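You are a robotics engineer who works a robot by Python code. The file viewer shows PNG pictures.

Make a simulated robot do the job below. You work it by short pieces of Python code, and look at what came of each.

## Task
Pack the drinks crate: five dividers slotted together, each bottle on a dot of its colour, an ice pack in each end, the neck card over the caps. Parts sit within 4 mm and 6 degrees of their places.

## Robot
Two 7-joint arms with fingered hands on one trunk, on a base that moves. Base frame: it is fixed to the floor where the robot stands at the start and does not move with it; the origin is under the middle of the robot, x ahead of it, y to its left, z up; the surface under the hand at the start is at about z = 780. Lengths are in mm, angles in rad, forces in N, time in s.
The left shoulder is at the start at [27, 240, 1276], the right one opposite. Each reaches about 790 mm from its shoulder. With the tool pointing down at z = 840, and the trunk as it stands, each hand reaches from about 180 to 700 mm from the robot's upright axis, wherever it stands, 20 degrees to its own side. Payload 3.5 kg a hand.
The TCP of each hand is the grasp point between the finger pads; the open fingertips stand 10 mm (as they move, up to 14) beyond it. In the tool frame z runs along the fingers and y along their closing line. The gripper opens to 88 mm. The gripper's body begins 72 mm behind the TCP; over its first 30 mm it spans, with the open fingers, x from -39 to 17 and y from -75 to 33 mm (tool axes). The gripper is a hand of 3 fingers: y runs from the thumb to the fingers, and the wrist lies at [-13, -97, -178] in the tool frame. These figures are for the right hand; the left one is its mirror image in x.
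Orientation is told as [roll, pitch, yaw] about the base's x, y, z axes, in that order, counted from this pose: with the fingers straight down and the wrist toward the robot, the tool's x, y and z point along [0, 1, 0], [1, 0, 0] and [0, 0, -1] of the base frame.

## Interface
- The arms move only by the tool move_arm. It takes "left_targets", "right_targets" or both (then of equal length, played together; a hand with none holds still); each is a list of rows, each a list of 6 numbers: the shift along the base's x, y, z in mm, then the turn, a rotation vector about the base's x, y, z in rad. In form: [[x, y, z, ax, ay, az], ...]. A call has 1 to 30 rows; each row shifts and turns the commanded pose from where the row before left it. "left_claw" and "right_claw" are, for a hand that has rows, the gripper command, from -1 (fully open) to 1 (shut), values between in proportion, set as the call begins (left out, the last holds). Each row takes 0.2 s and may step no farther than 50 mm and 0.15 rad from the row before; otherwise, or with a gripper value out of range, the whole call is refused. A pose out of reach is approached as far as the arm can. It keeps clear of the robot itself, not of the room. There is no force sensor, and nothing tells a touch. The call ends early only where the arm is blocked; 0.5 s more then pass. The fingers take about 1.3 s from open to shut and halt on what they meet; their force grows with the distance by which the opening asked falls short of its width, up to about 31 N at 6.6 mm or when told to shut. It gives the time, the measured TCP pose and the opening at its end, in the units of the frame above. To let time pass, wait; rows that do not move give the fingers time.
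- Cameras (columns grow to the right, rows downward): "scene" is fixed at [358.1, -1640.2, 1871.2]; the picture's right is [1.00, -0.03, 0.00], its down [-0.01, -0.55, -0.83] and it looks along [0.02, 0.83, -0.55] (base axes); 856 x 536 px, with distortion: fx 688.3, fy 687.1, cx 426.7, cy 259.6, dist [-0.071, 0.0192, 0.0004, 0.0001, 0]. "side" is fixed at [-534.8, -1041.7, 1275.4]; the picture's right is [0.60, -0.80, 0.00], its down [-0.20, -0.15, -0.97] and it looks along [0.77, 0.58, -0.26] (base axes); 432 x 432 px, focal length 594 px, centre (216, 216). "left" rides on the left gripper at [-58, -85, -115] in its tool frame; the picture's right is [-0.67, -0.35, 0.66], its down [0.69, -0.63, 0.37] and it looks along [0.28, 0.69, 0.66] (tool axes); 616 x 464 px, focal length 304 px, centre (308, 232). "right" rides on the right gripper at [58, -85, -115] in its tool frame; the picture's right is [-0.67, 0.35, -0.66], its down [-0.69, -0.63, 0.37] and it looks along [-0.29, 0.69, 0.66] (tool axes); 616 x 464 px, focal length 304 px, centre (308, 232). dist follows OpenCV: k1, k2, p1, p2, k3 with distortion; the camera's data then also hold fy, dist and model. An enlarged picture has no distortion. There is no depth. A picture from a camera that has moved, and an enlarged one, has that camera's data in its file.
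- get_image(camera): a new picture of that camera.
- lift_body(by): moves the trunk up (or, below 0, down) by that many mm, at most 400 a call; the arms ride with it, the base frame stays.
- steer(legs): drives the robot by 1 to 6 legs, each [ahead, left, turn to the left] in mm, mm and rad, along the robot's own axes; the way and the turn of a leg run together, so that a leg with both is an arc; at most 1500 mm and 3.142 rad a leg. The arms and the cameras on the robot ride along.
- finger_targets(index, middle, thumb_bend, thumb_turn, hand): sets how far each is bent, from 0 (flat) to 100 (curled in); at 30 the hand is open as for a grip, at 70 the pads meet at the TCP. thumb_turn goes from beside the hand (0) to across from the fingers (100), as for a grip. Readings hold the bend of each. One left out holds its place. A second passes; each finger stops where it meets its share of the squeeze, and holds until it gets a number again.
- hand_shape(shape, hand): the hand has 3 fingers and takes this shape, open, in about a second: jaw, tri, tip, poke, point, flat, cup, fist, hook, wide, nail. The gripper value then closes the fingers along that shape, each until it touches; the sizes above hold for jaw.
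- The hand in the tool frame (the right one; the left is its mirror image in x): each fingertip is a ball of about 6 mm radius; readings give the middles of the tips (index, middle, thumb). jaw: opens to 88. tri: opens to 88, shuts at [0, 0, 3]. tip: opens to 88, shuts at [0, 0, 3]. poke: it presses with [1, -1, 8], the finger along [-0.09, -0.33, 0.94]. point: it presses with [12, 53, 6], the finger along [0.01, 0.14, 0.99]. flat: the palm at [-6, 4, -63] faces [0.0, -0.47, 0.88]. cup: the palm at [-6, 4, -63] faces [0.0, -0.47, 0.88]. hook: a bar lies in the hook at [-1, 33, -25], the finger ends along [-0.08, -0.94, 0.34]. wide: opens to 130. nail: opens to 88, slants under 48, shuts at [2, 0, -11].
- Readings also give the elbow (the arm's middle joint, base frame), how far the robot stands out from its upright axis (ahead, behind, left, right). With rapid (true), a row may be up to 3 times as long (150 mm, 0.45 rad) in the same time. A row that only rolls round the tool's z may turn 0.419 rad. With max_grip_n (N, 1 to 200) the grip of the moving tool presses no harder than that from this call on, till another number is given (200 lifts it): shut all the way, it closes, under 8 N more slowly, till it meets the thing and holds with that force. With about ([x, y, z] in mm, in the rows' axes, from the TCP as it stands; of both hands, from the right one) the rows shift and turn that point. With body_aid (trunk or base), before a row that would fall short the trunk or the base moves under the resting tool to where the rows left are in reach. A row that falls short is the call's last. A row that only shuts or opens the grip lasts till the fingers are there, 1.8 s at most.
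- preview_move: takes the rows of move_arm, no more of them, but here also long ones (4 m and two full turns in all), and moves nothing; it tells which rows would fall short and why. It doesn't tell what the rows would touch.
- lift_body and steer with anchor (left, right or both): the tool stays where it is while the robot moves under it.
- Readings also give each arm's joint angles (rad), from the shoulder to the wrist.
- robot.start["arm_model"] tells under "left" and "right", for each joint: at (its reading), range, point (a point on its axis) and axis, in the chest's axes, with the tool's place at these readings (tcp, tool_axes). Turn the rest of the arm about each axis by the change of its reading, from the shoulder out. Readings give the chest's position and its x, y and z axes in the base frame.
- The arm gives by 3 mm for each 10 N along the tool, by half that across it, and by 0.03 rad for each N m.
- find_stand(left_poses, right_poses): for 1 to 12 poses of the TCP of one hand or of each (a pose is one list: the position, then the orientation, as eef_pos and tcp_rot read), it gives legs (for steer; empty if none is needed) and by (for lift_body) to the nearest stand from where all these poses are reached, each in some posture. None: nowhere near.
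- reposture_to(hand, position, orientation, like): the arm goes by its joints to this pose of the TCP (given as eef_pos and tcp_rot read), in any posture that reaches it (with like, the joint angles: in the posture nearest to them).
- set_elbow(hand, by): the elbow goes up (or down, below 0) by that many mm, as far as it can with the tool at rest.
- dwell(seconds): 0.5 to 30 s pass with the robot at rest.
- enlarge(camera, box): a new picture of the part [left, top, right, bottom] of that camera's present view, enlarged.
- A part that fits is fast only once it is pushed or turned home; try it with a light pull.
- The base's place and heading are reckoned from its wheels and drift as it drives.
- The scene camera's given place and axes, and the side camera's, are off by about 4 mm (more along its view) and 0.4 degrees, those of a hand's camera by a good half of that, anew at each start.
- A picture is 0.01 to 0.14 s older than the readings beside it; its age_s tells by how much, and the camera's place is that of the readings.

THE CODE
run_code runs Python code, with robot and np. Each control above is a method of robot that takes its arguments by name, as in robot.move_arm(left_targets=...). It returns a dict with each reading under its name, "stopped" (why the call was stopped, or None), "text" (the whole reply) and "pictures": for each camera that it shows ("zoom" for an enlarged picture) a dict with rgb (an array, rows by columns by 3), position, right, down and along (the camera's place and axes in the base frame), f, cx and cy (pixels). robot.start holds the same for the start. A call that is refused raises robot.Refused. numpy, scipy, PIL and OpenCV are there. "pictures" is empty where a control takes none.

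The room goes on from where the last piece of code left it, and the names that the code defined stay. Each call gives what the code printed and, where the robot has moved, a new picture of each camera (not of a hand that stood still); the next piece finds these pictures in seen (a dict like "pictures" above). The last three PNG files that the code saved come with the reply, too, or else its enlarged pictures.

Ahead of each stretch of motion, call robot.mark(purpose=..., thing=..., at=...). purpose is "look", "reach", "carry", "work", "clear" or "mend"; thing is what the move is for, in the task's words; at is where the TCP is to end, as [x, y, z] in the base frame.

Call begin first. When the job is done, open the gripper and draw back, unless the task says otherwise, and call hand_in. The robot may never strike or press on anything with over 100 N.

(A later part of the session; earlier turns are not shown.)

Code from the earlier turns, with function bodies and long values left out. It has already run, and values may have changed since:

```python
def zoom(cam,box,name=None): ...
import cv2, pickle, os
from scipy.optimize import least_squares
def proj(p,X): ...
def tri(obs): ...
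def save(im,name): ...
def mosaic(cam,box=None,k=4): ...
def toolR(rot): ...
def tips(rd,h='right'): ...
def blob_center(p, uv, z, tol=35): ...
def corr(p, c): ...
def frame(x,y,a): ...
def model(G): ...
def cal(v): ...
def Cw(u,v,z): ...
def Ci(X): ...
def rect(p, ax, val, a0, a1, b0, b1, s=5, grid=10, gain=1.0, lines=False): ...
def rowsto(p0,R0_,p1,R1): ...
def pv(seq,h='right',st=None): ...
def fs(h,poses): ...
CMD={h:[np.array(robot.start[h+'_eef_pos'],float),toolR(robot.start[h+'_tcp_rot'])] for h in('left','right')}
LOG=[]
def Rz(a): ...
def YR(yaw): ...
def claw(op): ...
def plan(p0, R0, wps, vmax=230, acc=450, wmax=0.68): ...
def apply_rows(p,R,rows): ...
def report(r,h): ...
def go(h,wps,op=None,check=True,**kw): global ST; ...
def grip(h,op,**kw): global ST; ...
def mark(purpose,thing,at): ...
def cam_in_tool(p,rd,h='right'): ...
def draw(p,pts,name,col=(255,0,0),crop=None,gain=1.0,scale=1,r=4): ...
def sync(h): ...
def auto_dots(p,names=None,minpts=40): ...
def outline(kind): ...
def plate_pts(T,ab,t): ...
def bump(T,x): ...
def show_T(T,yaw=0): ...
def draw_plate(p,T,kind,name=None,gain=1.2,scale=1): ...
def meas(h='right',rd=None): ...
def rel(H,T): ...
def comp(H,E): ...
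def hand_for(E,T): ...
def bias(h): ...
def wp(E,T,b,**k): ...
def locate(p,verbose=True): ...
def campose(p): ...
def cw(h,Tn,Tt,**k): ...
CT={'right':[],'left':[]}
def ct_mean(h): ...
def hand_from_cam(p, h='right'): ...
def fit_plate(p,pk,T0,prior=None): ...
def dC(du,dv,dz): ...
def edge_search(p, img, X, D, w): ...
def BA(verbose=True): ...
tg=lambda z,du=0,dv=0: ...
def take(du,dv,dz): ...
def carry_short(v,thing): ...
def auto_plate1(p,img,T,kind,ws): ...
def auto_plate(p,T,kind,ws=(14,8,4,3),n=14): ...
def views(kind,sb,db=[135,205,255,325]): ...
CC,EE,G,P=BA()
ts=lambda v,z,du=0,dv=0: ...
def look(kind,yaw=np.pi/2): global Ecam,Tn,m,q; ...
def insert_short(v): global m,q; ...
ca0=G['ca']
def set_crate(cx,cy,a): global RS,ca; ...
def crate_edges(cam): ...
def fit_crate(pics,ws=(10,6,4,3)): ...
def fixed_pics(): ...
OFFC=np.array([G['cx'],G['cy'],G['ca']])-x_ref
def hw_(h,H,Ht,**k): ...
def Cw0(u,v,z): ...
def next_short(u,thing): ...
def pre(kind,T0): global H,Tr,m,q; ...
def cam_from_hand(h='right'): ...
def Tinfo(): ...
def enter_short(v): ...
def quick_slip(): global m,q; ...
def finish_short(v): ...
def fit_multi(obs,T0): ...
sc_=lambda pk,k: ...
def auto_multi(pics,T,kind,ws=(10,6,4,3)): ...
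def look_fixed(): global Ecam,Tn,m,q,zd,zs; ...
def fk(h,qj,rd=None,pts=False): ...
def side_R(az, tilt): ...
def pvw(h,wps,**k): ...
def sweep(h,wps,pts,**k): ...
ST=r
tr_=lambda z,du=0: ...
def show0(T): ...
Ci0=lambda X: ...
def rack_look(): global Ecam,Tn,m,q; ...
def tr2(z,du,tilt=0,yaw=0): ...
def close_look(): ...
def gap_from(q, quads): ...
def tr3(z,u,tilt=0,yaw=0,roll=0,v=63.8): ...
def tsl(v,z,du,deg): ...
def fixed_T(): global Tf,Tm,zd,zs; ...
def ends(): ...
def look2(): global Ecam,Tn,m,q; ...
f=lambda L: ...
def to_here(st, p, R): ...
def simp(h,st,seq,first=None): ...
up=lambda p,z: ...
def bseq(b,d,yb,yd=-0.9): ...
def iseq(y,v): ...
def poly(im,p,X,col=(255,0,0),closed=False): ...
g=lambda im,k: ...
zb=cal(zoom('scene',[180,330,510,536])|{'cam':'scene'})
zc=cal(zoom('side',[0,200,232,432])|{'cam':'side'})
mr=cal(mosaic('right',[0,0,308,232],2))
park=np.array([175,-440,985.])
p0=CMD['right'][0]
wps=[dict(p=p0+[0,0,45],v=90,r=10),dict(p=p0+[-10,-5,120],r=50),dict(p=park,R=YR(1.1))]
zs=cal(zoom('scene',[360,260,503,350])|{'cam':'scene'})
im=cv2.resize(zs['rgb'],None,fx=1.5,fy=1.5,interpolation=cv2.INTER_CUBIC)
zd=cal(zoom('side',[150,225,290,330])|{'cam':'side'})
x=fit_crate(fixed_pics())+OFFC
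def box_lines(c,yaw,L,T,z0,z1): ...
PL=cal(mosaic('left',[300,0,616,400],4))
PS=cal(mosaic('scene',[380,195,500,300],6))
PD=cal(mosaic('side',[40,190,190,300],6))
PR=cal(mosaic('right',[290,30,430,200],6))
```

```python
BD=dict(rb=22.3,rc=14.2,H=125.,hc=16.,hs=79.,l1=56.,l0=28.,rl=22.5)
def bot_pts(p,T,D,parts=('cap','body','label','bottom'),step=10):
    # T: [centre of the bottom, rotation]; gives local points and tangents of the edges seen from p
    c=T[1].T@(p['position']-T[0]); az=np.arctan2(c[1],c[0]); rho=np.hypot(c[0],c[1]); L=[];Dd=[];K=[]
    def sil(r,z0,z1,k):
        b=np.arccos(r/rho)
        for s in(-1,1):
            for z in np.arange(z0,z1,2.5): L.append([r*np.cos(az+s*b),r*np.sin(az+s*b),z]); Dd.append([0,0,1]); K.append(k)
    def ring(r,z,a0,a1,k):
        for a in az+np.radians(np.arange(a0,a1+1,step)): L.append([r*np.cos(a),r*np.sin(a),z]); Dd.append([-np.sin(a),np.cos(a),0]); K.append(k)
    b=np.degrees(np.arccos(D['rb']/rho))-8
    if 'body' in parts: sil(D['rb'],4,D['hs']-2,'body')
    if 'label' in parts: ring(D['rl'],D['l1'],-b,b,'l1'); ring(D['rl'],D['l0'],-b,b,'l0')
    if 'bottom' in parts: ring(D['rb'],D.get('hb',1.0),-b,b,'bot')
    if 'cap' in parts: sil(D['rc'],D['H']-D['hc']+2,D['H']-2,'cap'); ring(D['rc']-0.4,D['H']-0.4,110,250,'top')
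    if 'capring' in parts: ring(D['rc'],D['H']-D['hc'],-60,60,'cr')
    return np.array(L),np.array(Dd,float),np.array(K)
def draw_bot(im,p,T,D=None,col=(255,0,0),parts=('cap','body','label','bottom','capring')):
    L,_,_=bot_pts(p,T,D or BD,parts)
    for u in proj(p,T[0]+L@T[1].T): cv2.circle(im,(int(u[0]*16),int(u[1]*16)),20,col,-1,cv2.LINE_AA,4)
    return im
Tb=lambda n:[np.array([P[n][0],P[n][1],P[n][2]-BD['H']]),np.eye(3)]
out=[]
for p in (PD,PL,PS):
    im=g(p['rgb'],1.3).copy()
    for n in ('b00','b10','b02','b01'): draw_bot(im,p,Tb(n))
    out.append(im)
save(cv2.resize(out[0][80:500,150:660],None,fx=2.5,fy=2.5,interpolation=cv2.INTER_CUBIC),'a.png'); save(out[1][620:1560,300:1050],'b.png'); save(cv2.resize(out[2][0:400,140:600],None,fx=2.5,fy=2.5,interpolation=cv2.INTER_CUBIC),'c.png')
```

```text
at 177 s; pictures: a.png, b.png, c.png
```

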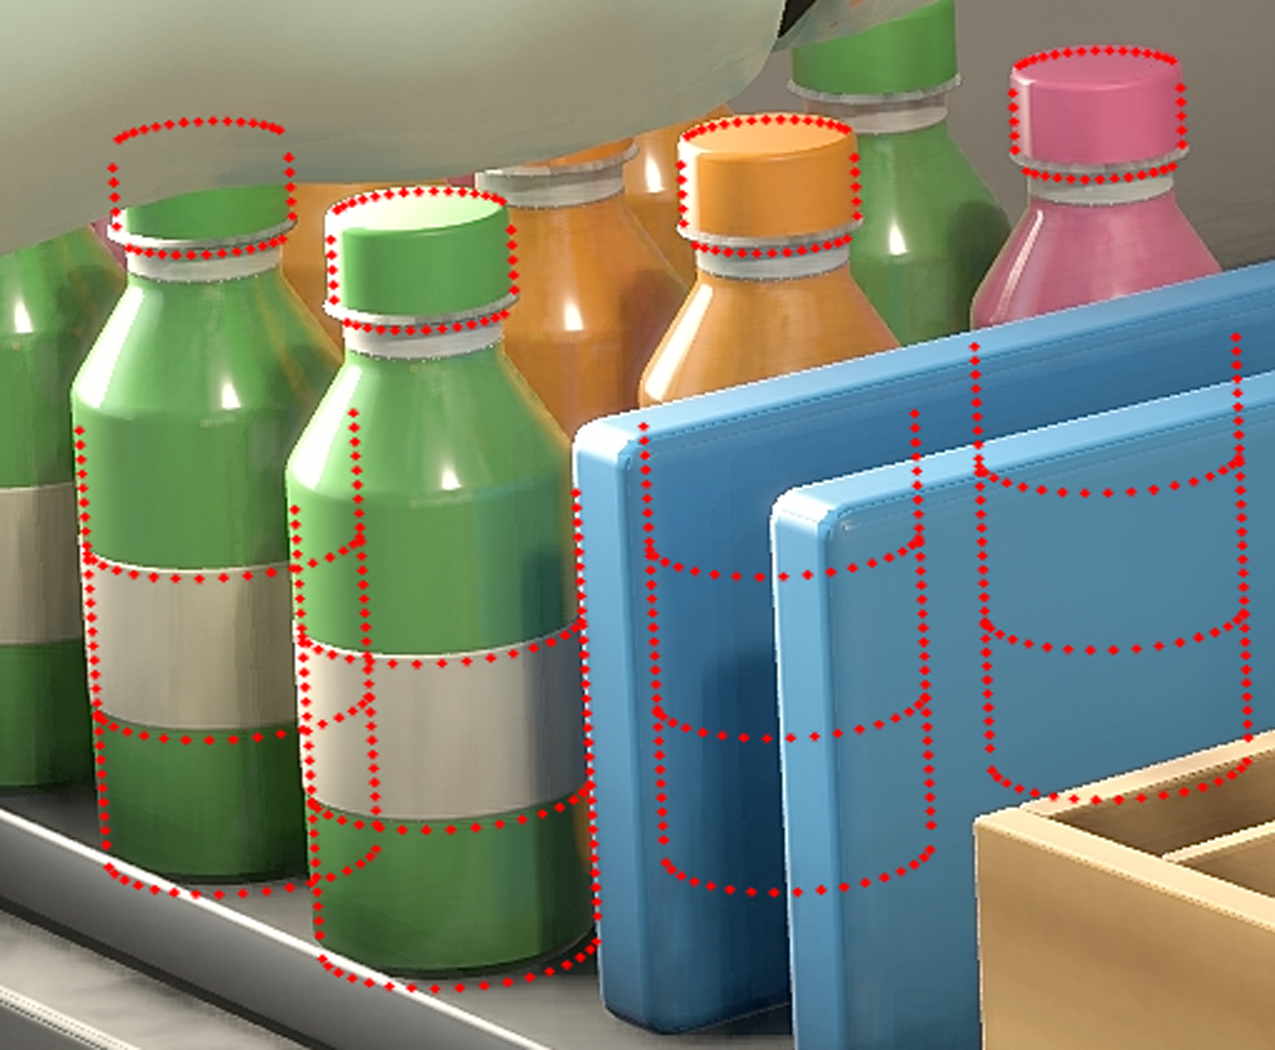

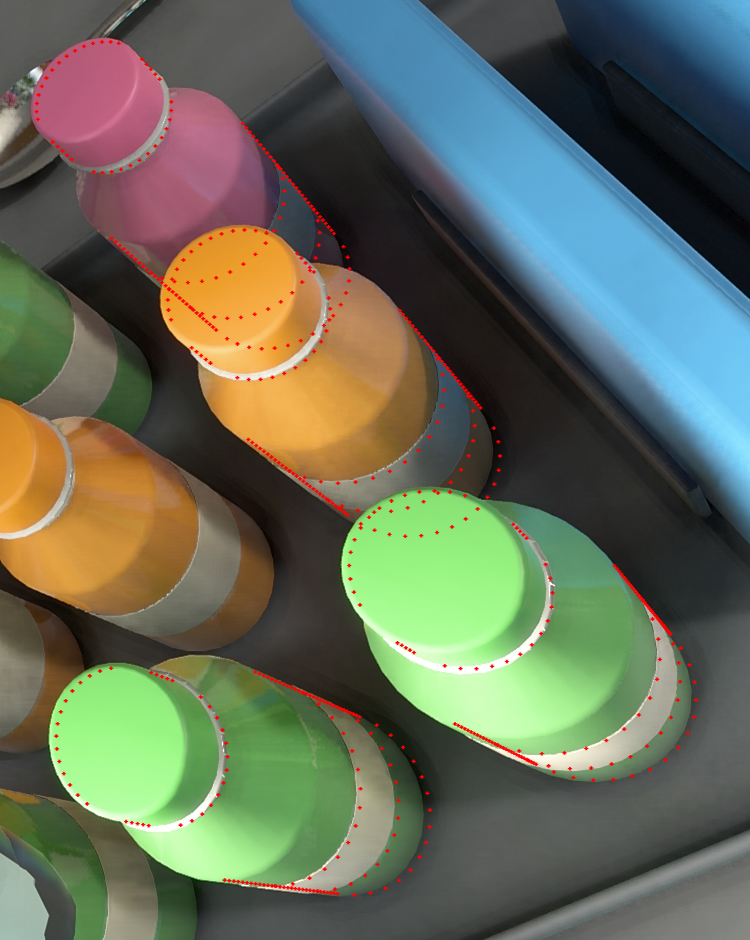

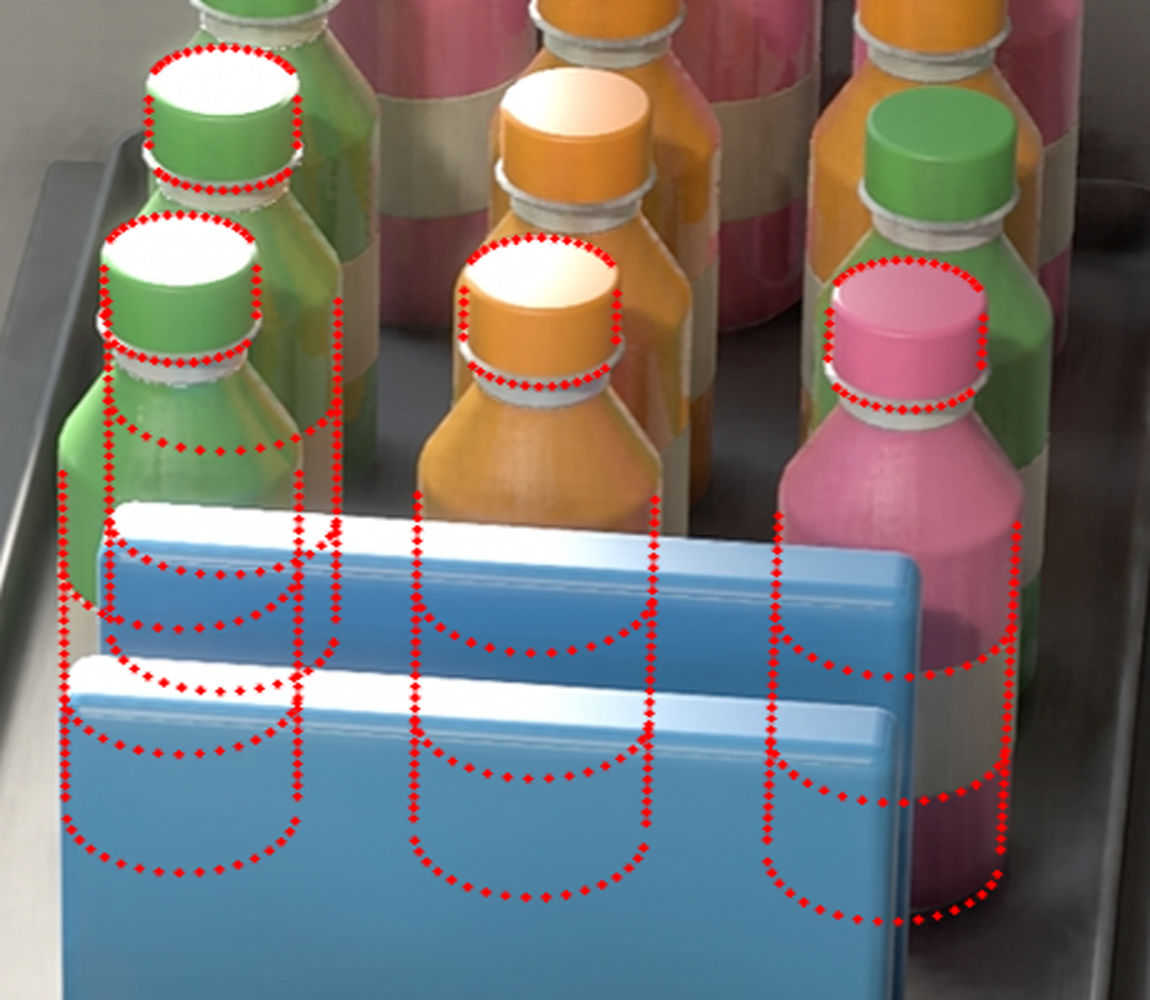

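```python
BD=dict(rb=22.9,rc=14.4,H=123.,hc=14.2,hs=81.,l1=55.3,l0=27.7,rl=23.1,hb=2.0)
keys=['rb','rc','hc','l1','l0','rl','hb']
use=[(PD,'b00',('cap','body','label','bottom','capring')),(PL,'b00',('cap','body','label','bottom','capring')),(PS,'b00',('cap','capring')),
     (PL,'b10',('cap','body','label','bottom','capring')),(PS,'b10',('cap','capring')),(PL,'b11',('cap','body','label','bottom','capring')),(PS,'b11',('cap','capring')),
     (PL,'b01',('cap','body','label','capring')),(PS,'b01',('cap','capring')),(PD,'b01',('cap','capring')),(PS,'b02',('cap','body','capring')),(PD,'b02',('cap','capring')),(PL,'b02',('cap','capring'))]
bn=sorted({u[1] for u in use}); imgs={id(p):cv2.GaussianBlur(p['rgb'].astype(np.float32),(0,0),0.8) for p in (PD,PL,PS)}
def unpack(x):
    D=dict(BD); D.update(zip(keys,x[:7])); T={n:[np.array([x[8+2*i],x[9+2*i],x[7]-D['H']]),np.eye(3)] for i,n in enumerate(bn)}
    k=8+2*len(bn); C={id(PL):corr(PL,np.r_[x[k:k+3],0,0,0]),id(PD):corr(PD,np.r_[x[k+3:k+5],0,0,0,0]),id(PS):PS}
    return D,T,C
x=np.r_[[BD[k] for k in keys],908.7,np.ravel([P[n][:2] for n in bn]),np.zeros(5)]
def fixed_pts(p,T,D,parts,D0):
    D=dict(D); L,Dd,K=bot_pts(p,T,D0,parts); L=L.copy()
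    r=np.hypot(L[:,0],L[:,1]); rr={'body':D['rb'],'l1':D['rl'],'l0':D['rl'],'bot':D['rb'],'cap':D['rc'],'top':D['rc']-0.4,'cr':D['rc']}; zz={'l1':D['l1'],'l0':D['l0'],'bot':D['hb'],'cr':D['H']-D['hc']}
    L[:,:2]*=(np.array([rr[k] for k in K])/r)[:,None]; L[:,2]=[zz.get(k,z) for k,z in zip(K,L[:,2])]; return L,Dd,K
for w in (6,4,3,3):
    D0,T0,C0=unpack(x); ob=[]
    for p,n,parts in use:
        L,Dd,K=bot_pts(C0[id(p)],T0[n],D0,parts); uv,nn,ok=edge_search(C0[id(p)],imgs[id(p)],T0[n][0]+L,Dd,w if p is PL else w*0.6+0.5); ob.append((uv,nn,ok))
    def f(x):
        D,T,C=unpack(x); r=[]
        for (p,n,parts),(uv,nn,ok) in zip(use,ob):
            L,_,_=fixed_pts(C0[id(p)],T0[n],D,parts,D0); mm=np.linalg.norm(T[n][0]-p['position'])/p['f']
            r.append((((proj(C[id(p)],T[n][0]+L)-uv)*nn).sum(1)*mm/0.2)[ok])
        return np.concatenate(r+[x[-5:]/0.7])
    s=least_squares(f,x,loss='cauchy',f_scale=max(1,w/3)); x=s.x
D,T,C=unpack(x); print({k:round(v,2) for k,v in D.items()},x[7],x[-5:],(np.abs(s.fun)<1).sum(),len(s.fun))
for n in bn: print(n,T[n][0][:2]-P[n][:2])
im=g(PL['rgb'],1.3).copy()
for n in ('b00','b10','b11'): draw_bot(im,C[id(PL)],T[n],D)
save(cv2.resize(im[980:1560,200:1050],None,fx=1.6,fy=1.6,interpolation=cv2.INTER_CUBIC),'a.png')
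im=g(PD['rgb'],1.3).copy(); draw_bot(im,C[id(PD)],T['b00'],D); save(cv2.resize(im[130:500,230:430],None,fx=3,fy=3,interpolation=cv2.INTER_CUBIC),'b.png')
```

```text
{'rb': np.float64(23.09), 'rc': np.float64(14.46), 'H': 123.0, 'hc': np.float64(13.99), 'hs': 81.0, 'l1': np.float64(55.33), 'l0': np.float64(27.42), 'rl': np.float64(23.15), 'hb': np.float64(2.2)} 908.9522947915088 [ 0.95  0.18 -0.59  0.28  0.47] 757 1041
b00 [-0.16 -0.05]
b01 [ 0.36 -0.14]
b02 [ 0.42 -0.27]
b10 [-0.11  0.08]
b11 [0.2  0.04]
at 177 s; pictures: a.png, b.png
```

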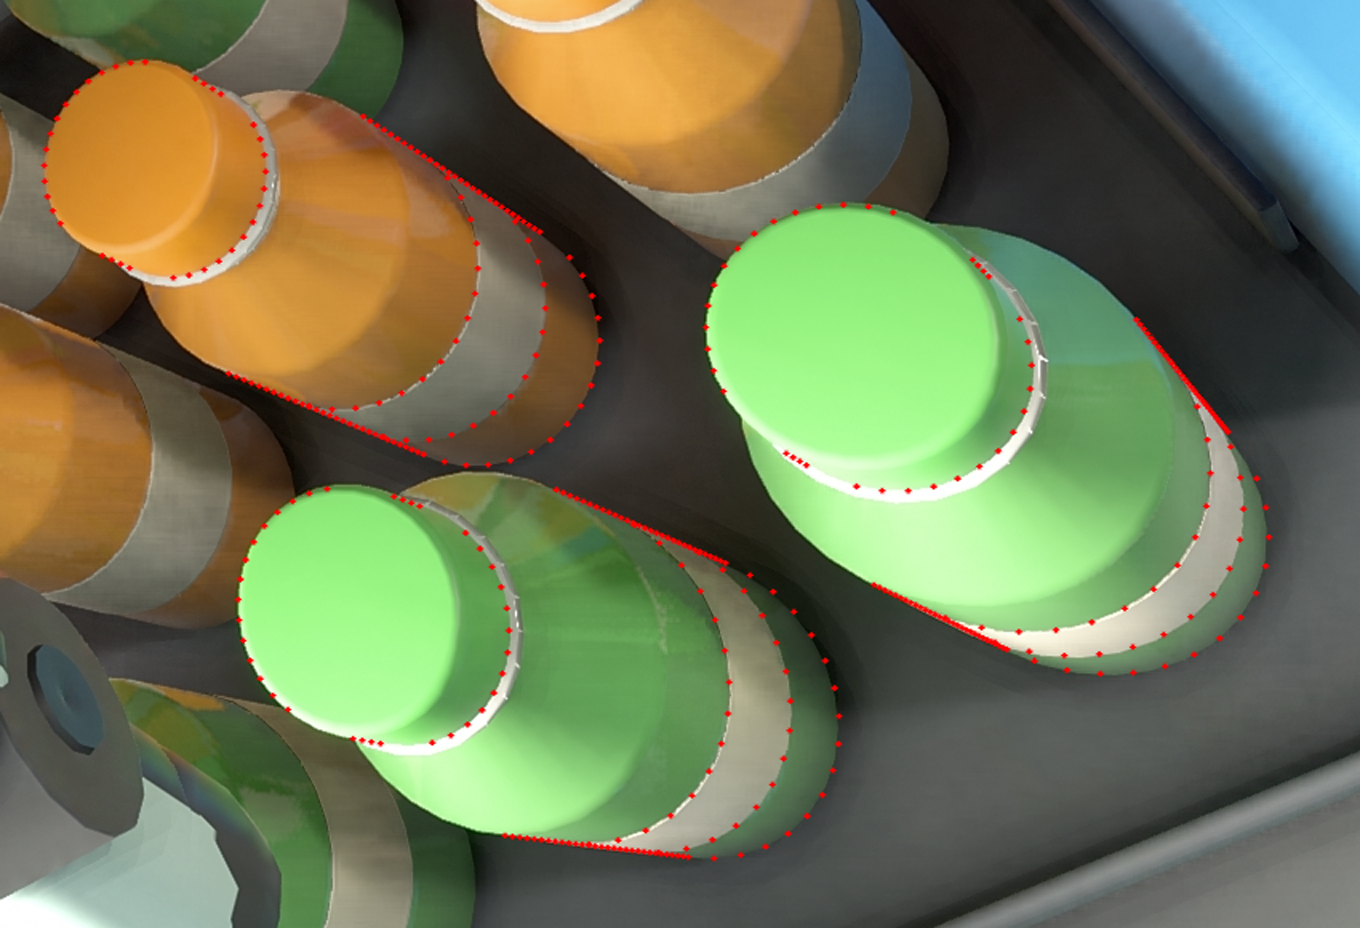

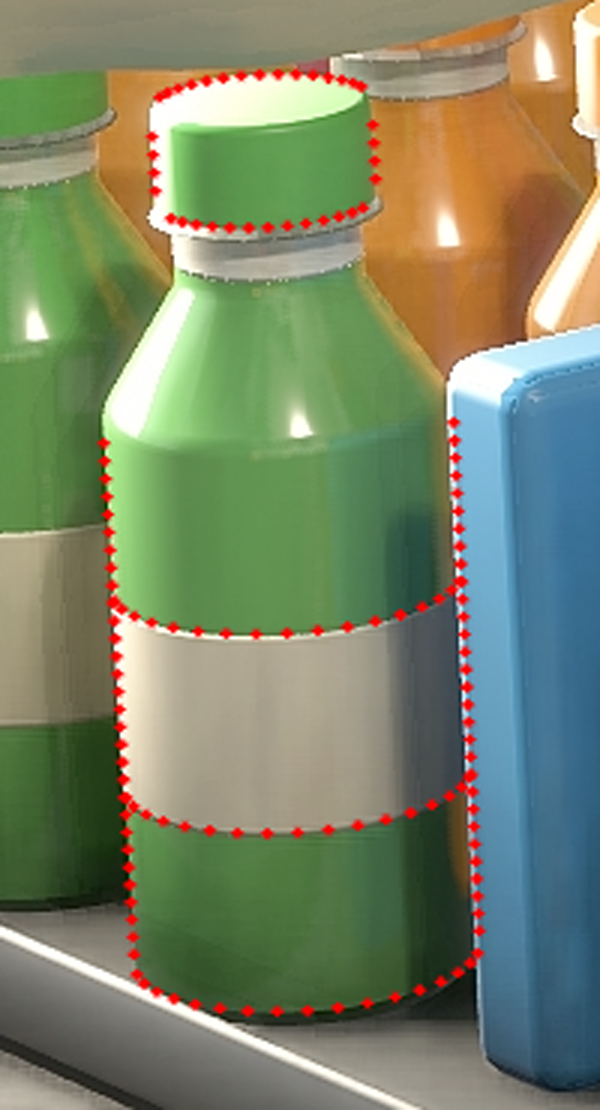

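```python
BD=dict(rb=23.05,rc=14.46,H=124.,hc=14.0,hs=82.,l1=56.3,l0=28.4,rl=23.15,hb=3.2); ZCAP=908.9
for n in bn: P[n][:2]=T[n][0][:2]
def ice_pts(p,T,D,step=5):
    # local: x along the length, y thickness, z up from the bottom. Silhouette of a rounded box.
    r=D['r']; h=np.array([D['L']/2-r,D['T']/2-r,D['H']/2-r]); c=T[1].T@(p['position']-T[0])-[0,0,D['H']/2]; out=[]
    for k in range(3):
        i,j=[a for a in range(3) if a!=k]
        for si in(-1,1):
            for sj in(-1,1):
                e=np.array([si*h[i],sj*h[j]]); w=c[[i,j]]-e; d=np.linalg.norm(w); w/=d
                for s in(-1,1):
                    n=w*r/d+s*np.array([-w[1],w[0]])*np.sqrt(1-(r/d)**2)
                    if n[0]*si>0 and n[1]*sj>0:
                        for t in np.linspace(-0.97,0.97,max(3,int(2*h[k]/step))): out.append((k,i,j,si,sj,n[0],n[1],t))
    return out
def ice_L(pts,D):
    r=D['r']; h=np.array([D['L']/2-r,D['T']/2-r,D['H']/2-r]); L=np.zeros((len(pts),3)); Dd=L.copy(); N=L.copy()
    for a,(k,i,j,si,sj,n0,n1,t) in enumerate(pts):
        L[a,k]=t*h[k]; L[a,i]=si*h[i]+r*n0; L[a,j]=sj*h[j]+r*n1; Dd[a,k]=1; N[a,i]=n0; N[a,j]=n1
    return L+[0,0,D['H']/2],Dd,N
def draw_ice(im,p,T,D=None,col=(255,0,0)):
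    D=D or ID; L,_,_=ice_L(ice_pts(p,T,D,3),D)
    for u in proj(p,T[0]+L@T[1].T): cv2.circle(im,(int(u[0]*16),int(u[1]*16)),20,col,-1,cv2.LINE_AA,4)
    return im
PLc=C[id(PL)]; PDc=C[id(PD)]
# first guess from corners
for nm,obs in (('A near',[(PLc,(1128,1065)),(PS,(184,212)),(PDc,(394,252))]),('A far',[(PLc,(622,585)),(PS,(505,229)),(PDc,(688,185))]),('B far',[(PLc,(830,425)),(PS,(496,290)),(PDc,(765,209))]),('B near',[(PS,(168,272)),(PDc,(473,279))])):
    X,e=tri(obs); print(nm,X,Ci0(X),np.round(e,1))
```

```text
A near [372.37 -33.55 884.19] [-53.65 280.45 884.19] [0.5 0.7 0.7]
A far [517.37 -53.98 884.22] [ 92.79 280.02 884.22] [0.8 1.  0.5]
B far [ 509.18 -104.86  884.27] [ 91.62 228.5  884.27] [0.8 1.1 0.3]
B near [364.83 -85.77 884.82] [-53.99 227.7  884.82] [0.5 0.5]
at 177 s; pictures: none, as the robot has not moved
```

```python
ID=dict(L=150.,T=20.,H=100.,r=4.)
def isblue(img,uv):
    uv=uv.astype(np.float32); c=cv2.remap(img,uv[None,:,0],uv[None,:,1],cv2.INTER_LINEAR)[0]; return c[:,2]>1.12*c[:,0]+3
def unpack_i(x):
    D=dict(L=x[0],T=x[1],H=x[2],r=x[3]); return D,[[np.array([x[5+3*i],x[6+3*i],x[4]]),Rz(x[7+3*i])] for i in range(2)]
x=np.r_[150,20,100,4,785,Cw0(19.5,280,0)[:2],ca0,Cw0(19,228,0)[:2],ca0]
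pics=[PLc,PS,PDc,PR]; ims=[cv2.GaussianBlur(p['rgb'].astype(np.float32),(0,0),0.8) for p in pics]
for w in (12,8,5,3,3):
    D0,T0=unpack_i(x); ob=[]
    for ip,(p,img) in enumerate(zip(pics[:3],ims)):
        for i in range(2):
            pts=ice_pts(p,T0[i],D0); L,Dd,N=ice_L(pts,D0); uv,nn,ok=edge_search(p,img,T0[i][0]+L@T0[i][1].T,Dd@T0[i][1].T,w if ip==0 else w*0.6+0.5)
            ok&=isblue(img,proj(p,T0[i][0]+(L-4*N)@T0[i][1].T)); ob.append((p,i,pts,uv,nn,ok))
    def f(x):
        D,T=unpack_i(x); r=[]
        for p,i,pts,uv,nn,ok in ob:
            L,_,_=ice_L(pts,D); mm=np.linalg.norm(T[i][0]-p['position'])/p['f']
            r.append((((proj(p,T[i][0]+L@T[i][1].T)-uv)*nn).sum(1)*mm/0.25)[ok])
        return np.concatenate(r+[[(x[3]-4)/1,(x[4]-785)/1]])
    s=least_squares(f,x,loss='cauchy',f_scale=max(1,w/3),x_scale=[1]*7+[.01,1,1,.01]); x=s.x
ID,TI=unpack_i(x); print(x,(np.abs(s.fun)<1).sum(),len(s.fun)); print([Ci0(t[0]) for t in TI])
for n,p in zip('abc',(PLc,PS,PDc)):
    im=g(p['rgb'],1.3).copy()
    for t in TI: draw_ice(im,p,t)
    save(im[350:1250,550:] if n=='a' else im,n+'.png')
```

```text
[149.9   20.17  99.37   5.06 785.55 444.87 -42.45  -0.14 437.61 -94.73  -0.15] 238 339
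[array([ 19.39, 281.54, 785.55]), array([ 19.34, 228.76, 785.55])]
at 177 s; pictures: a.png, b.png, c.png
```

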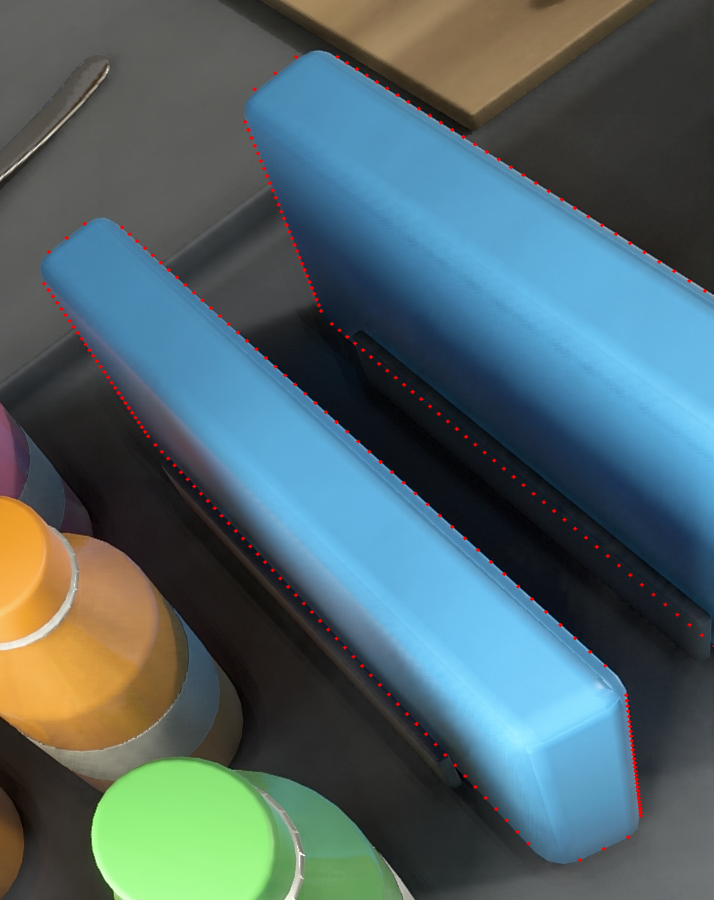

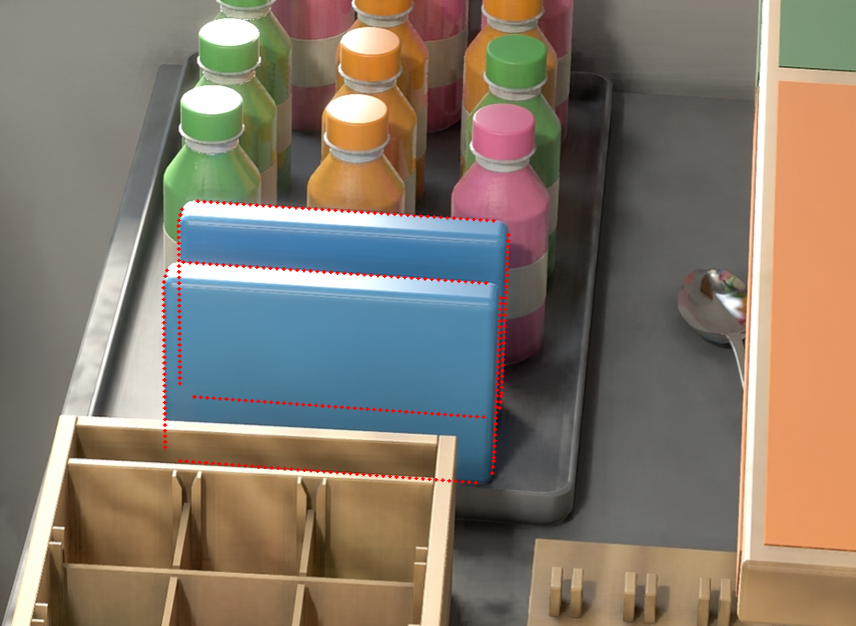

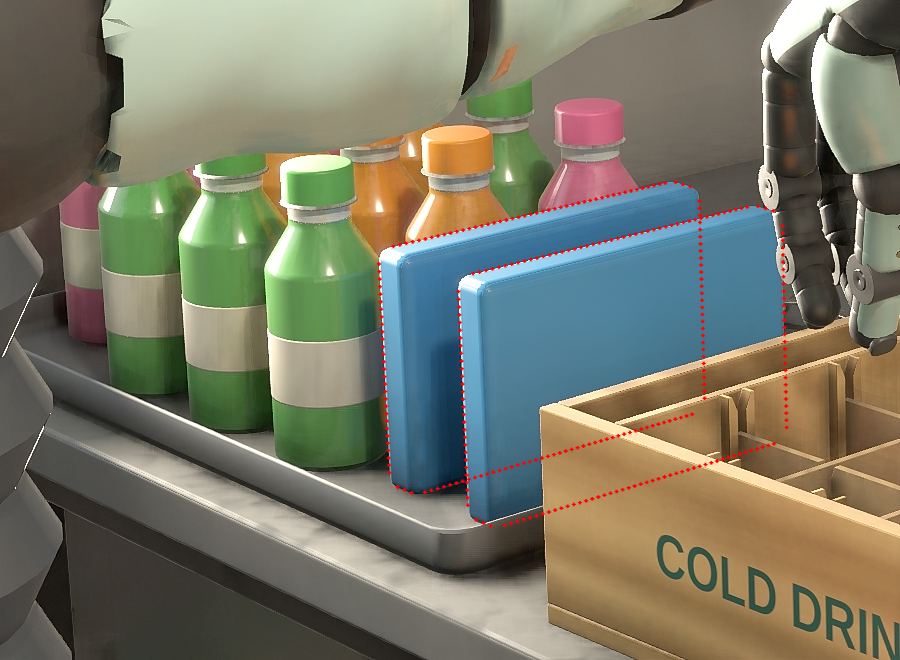

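```python
CT['left'].append(rel(meas('left'),campose(mosaic('left',[200,150,354,266],4))))
print(CT['left'])
pose0=list(ST['robot x, y, heading']); ML0=meas('left'); MR0=meas('right')
SC0=cal(mosaic('scene',[200,60,460,500],4))
mark('reach','bottles',ML0[0]+[35,-240,0])
r=robot.steer(legs=[[35,-240,0]]); ST=r; LOG.append({k:v for k,v in r.items() if k!='pictures'}); print(r['text'])
```

```text
[[array([ -59.39,  -84.59, -114.35]), array([[-0.67,  0.69,  0.28],
       [-0.35, -0.63,  0.7 ],
       [ 0.66,  0.37,  0.66]])]]
time: 179.3
left_eef_pos: [432.4, -177.7, 1030.6]
left_tcp_rot: [0.002, 0.002, 0.006]
left_opening: 87.5
left_shape: jaw
left_bend: [30.0, 30.0, 30.0, 97.0]
left_fingertips: [[-5.0, 49.0, 2.6], [9.0, 50.5, 2.8], [0.3, -50.7, 0.8]]
left_joint angles: [0.375, -0.047, -0.438, 2.182, 0.744, -2.491, 1.403]
left_elbow: [175.7, -41.0, 1004.4]
right_eef_pos: [211.8, -685.3, 986.2]
right_tcp_rot: [0.008, 0.001, 1.1]
right_opening: 12.3
right_shape: jaw
right_bend: [65.0, 66.0, 65.0, 100.0]
right_fingertips: [[5.4, 11.9, 3.7], [-9.7, 11.5, 1.9], [-0.7, -11.8, 2.1]]
right_joint angles: [-0.649, 0.812, 0.672, 2.119, 2.271, -1.869, -0.602]
right_elbow: [-96.7, -708.6, 1123.2]
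trunk travel left (down, up): [-351.0, 104.0]
robot x, y, heading: [31.3, -251.5, 0.009]
stands out: [462.0, 241.0, 298.0, 587.0]
chest position: [14.4, -251.4, 1275.9]
chest axes: [[0.9995, 0.0046, -0.0307], [-0.0045, 1.0, 0.0025], [0.0308, -0.0024, 0.9995]]
at 179 s; pictures: scene, right, left, side, 1172_zoom.png, 1173_zoom.png, 1174_zoom.png
```

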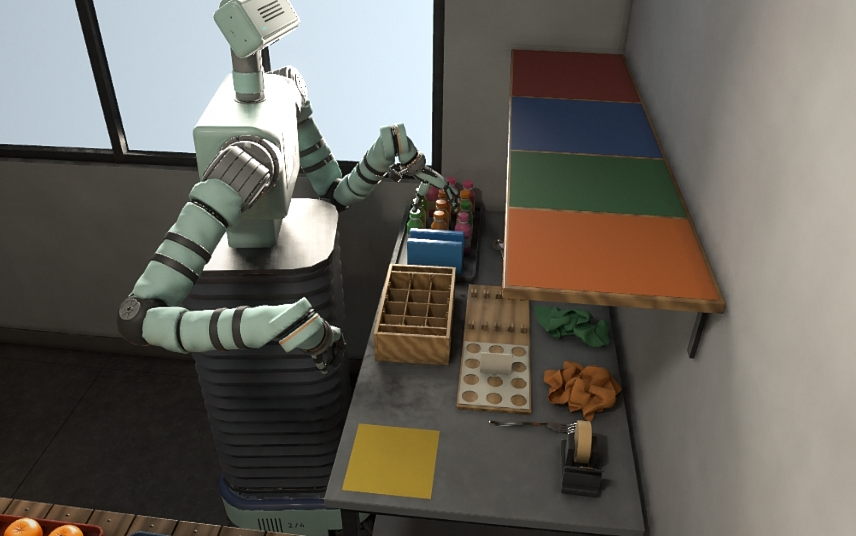

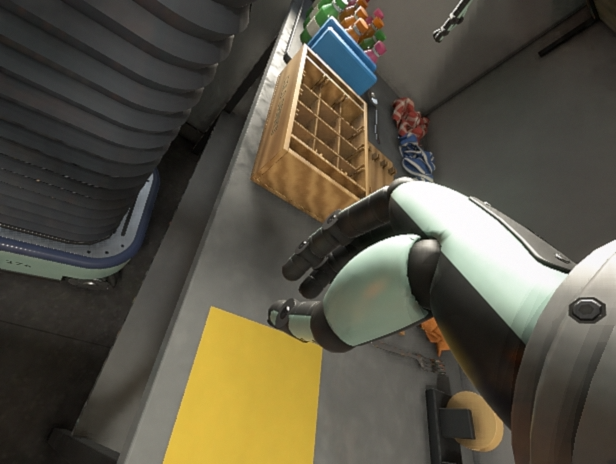

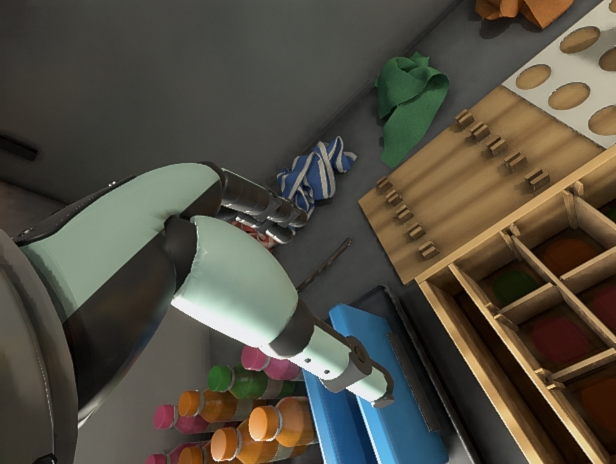

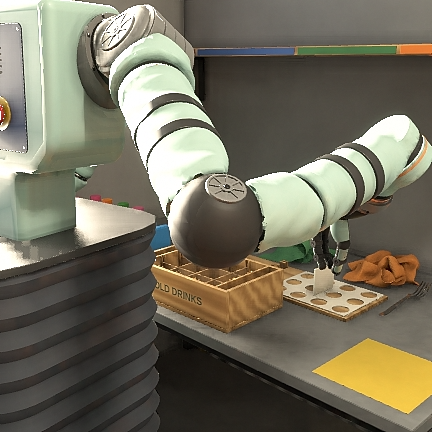

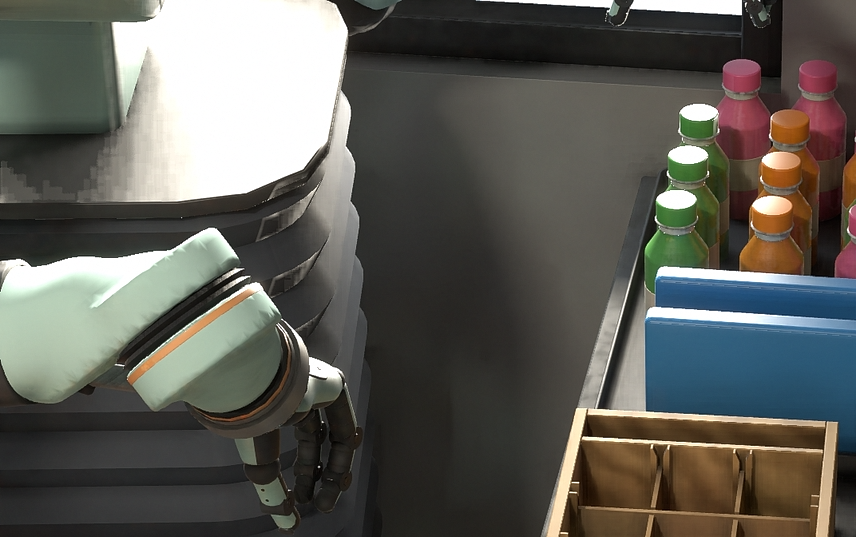

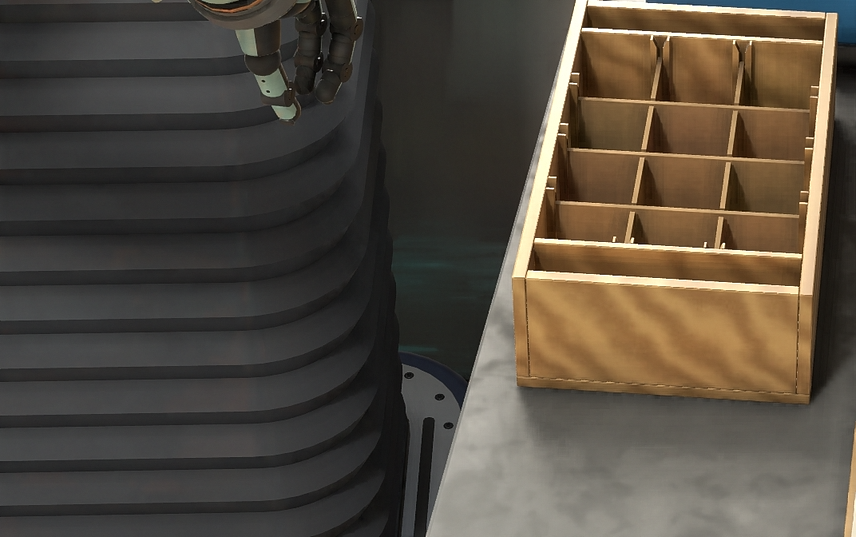

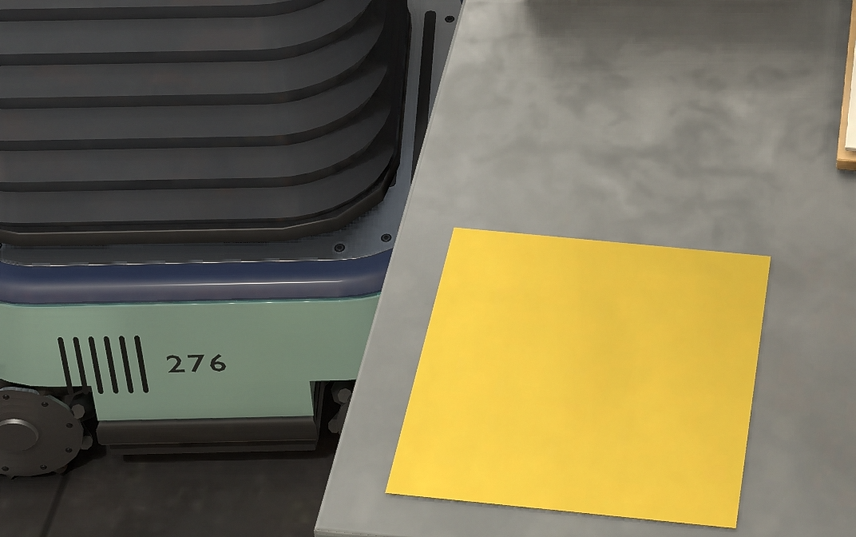

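```python
print(G)
QL=cal(mosaic('left',[140,60,616,464],4)); QR=cal(mosaic('right',[230,0,420,232],6))
ZR,ZDv=863.7,849.3
def crate_lines():
    Ls=[]
    for s in(-1,1):
        for u in (78,85.6): Ls.append(((s*u,-133,ZR),(s*u,133,ZR),'rim'))
        for v in (133.3,140.8): Ls.append(((-77,s*v,ZR),(77,s*v,ZR),'end'))
        for v in (104.5,108.7): Ls.append(((-77,s*v,ZR),(77,s*v,ZR),'part'))
        for t in(-1.5,1.5):
            for v0,v1 in((-97,-58),(-48,-5),(5,48),(58,97)): Ls.append(((s*26.5+t,v0,ZDv),(s*26.5+t,v1,ZDv),'long'))
    for v in(-53,0,53):
        for t in(-1.5,1.5): Ls.append(((-70,v+t,ZDv),(70,v+t,ZDv),'short'))
    return Ls
def draw_crate(im,p,col=(255,0,0)):
    for a,b,k in crate_lines(): poly(im,p,[Cw(*a),Cw(*b)],col)
    return im
im=draw_crate(g(QL['rgb'],1.5).copy(),QL)
for n in ('b00','b01','b02','b11','b12'): draw_bot(im,QL,Tb(n),parts=('cap','capring'))
for t in TI: draw_ice(im,QL,t)
save(im[300:,:],'a.png'); save(draw_crate(g(QR['rgb'],1.3).copy(),QR),'b.png')
```

```text
{'cx': np.float64(386.26506424831774), 'cy': np.float64(-316.98219312746954), 'ca': np.float64(-0.11463114932100868), 'p': np.float64(53.0007858500941), 'zf': np.float64(789.2651001083135), 'zt': np.float64(863.6706278422116), 'zb': np.float64(782.1279123777155), 'hw': np.float64(85.60491479591475), 'hl': np.float64(140.77350685227125), 'kx': np.float64(558.6505060348333), 'ky': np.float64(-505.9506204813913), 'ka': np.float64(-0.13938113781623326), 'kz': np.float64(791.886986890913), 'kw': np.float64(75.64628207187387), 'kl': np.float64(102.55283890163714), 'zcap': np.float64(908.7090725772933), 'zv': np.float64(848.3382322715671)}
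at 179 s; pictures: a.png, b.png
```

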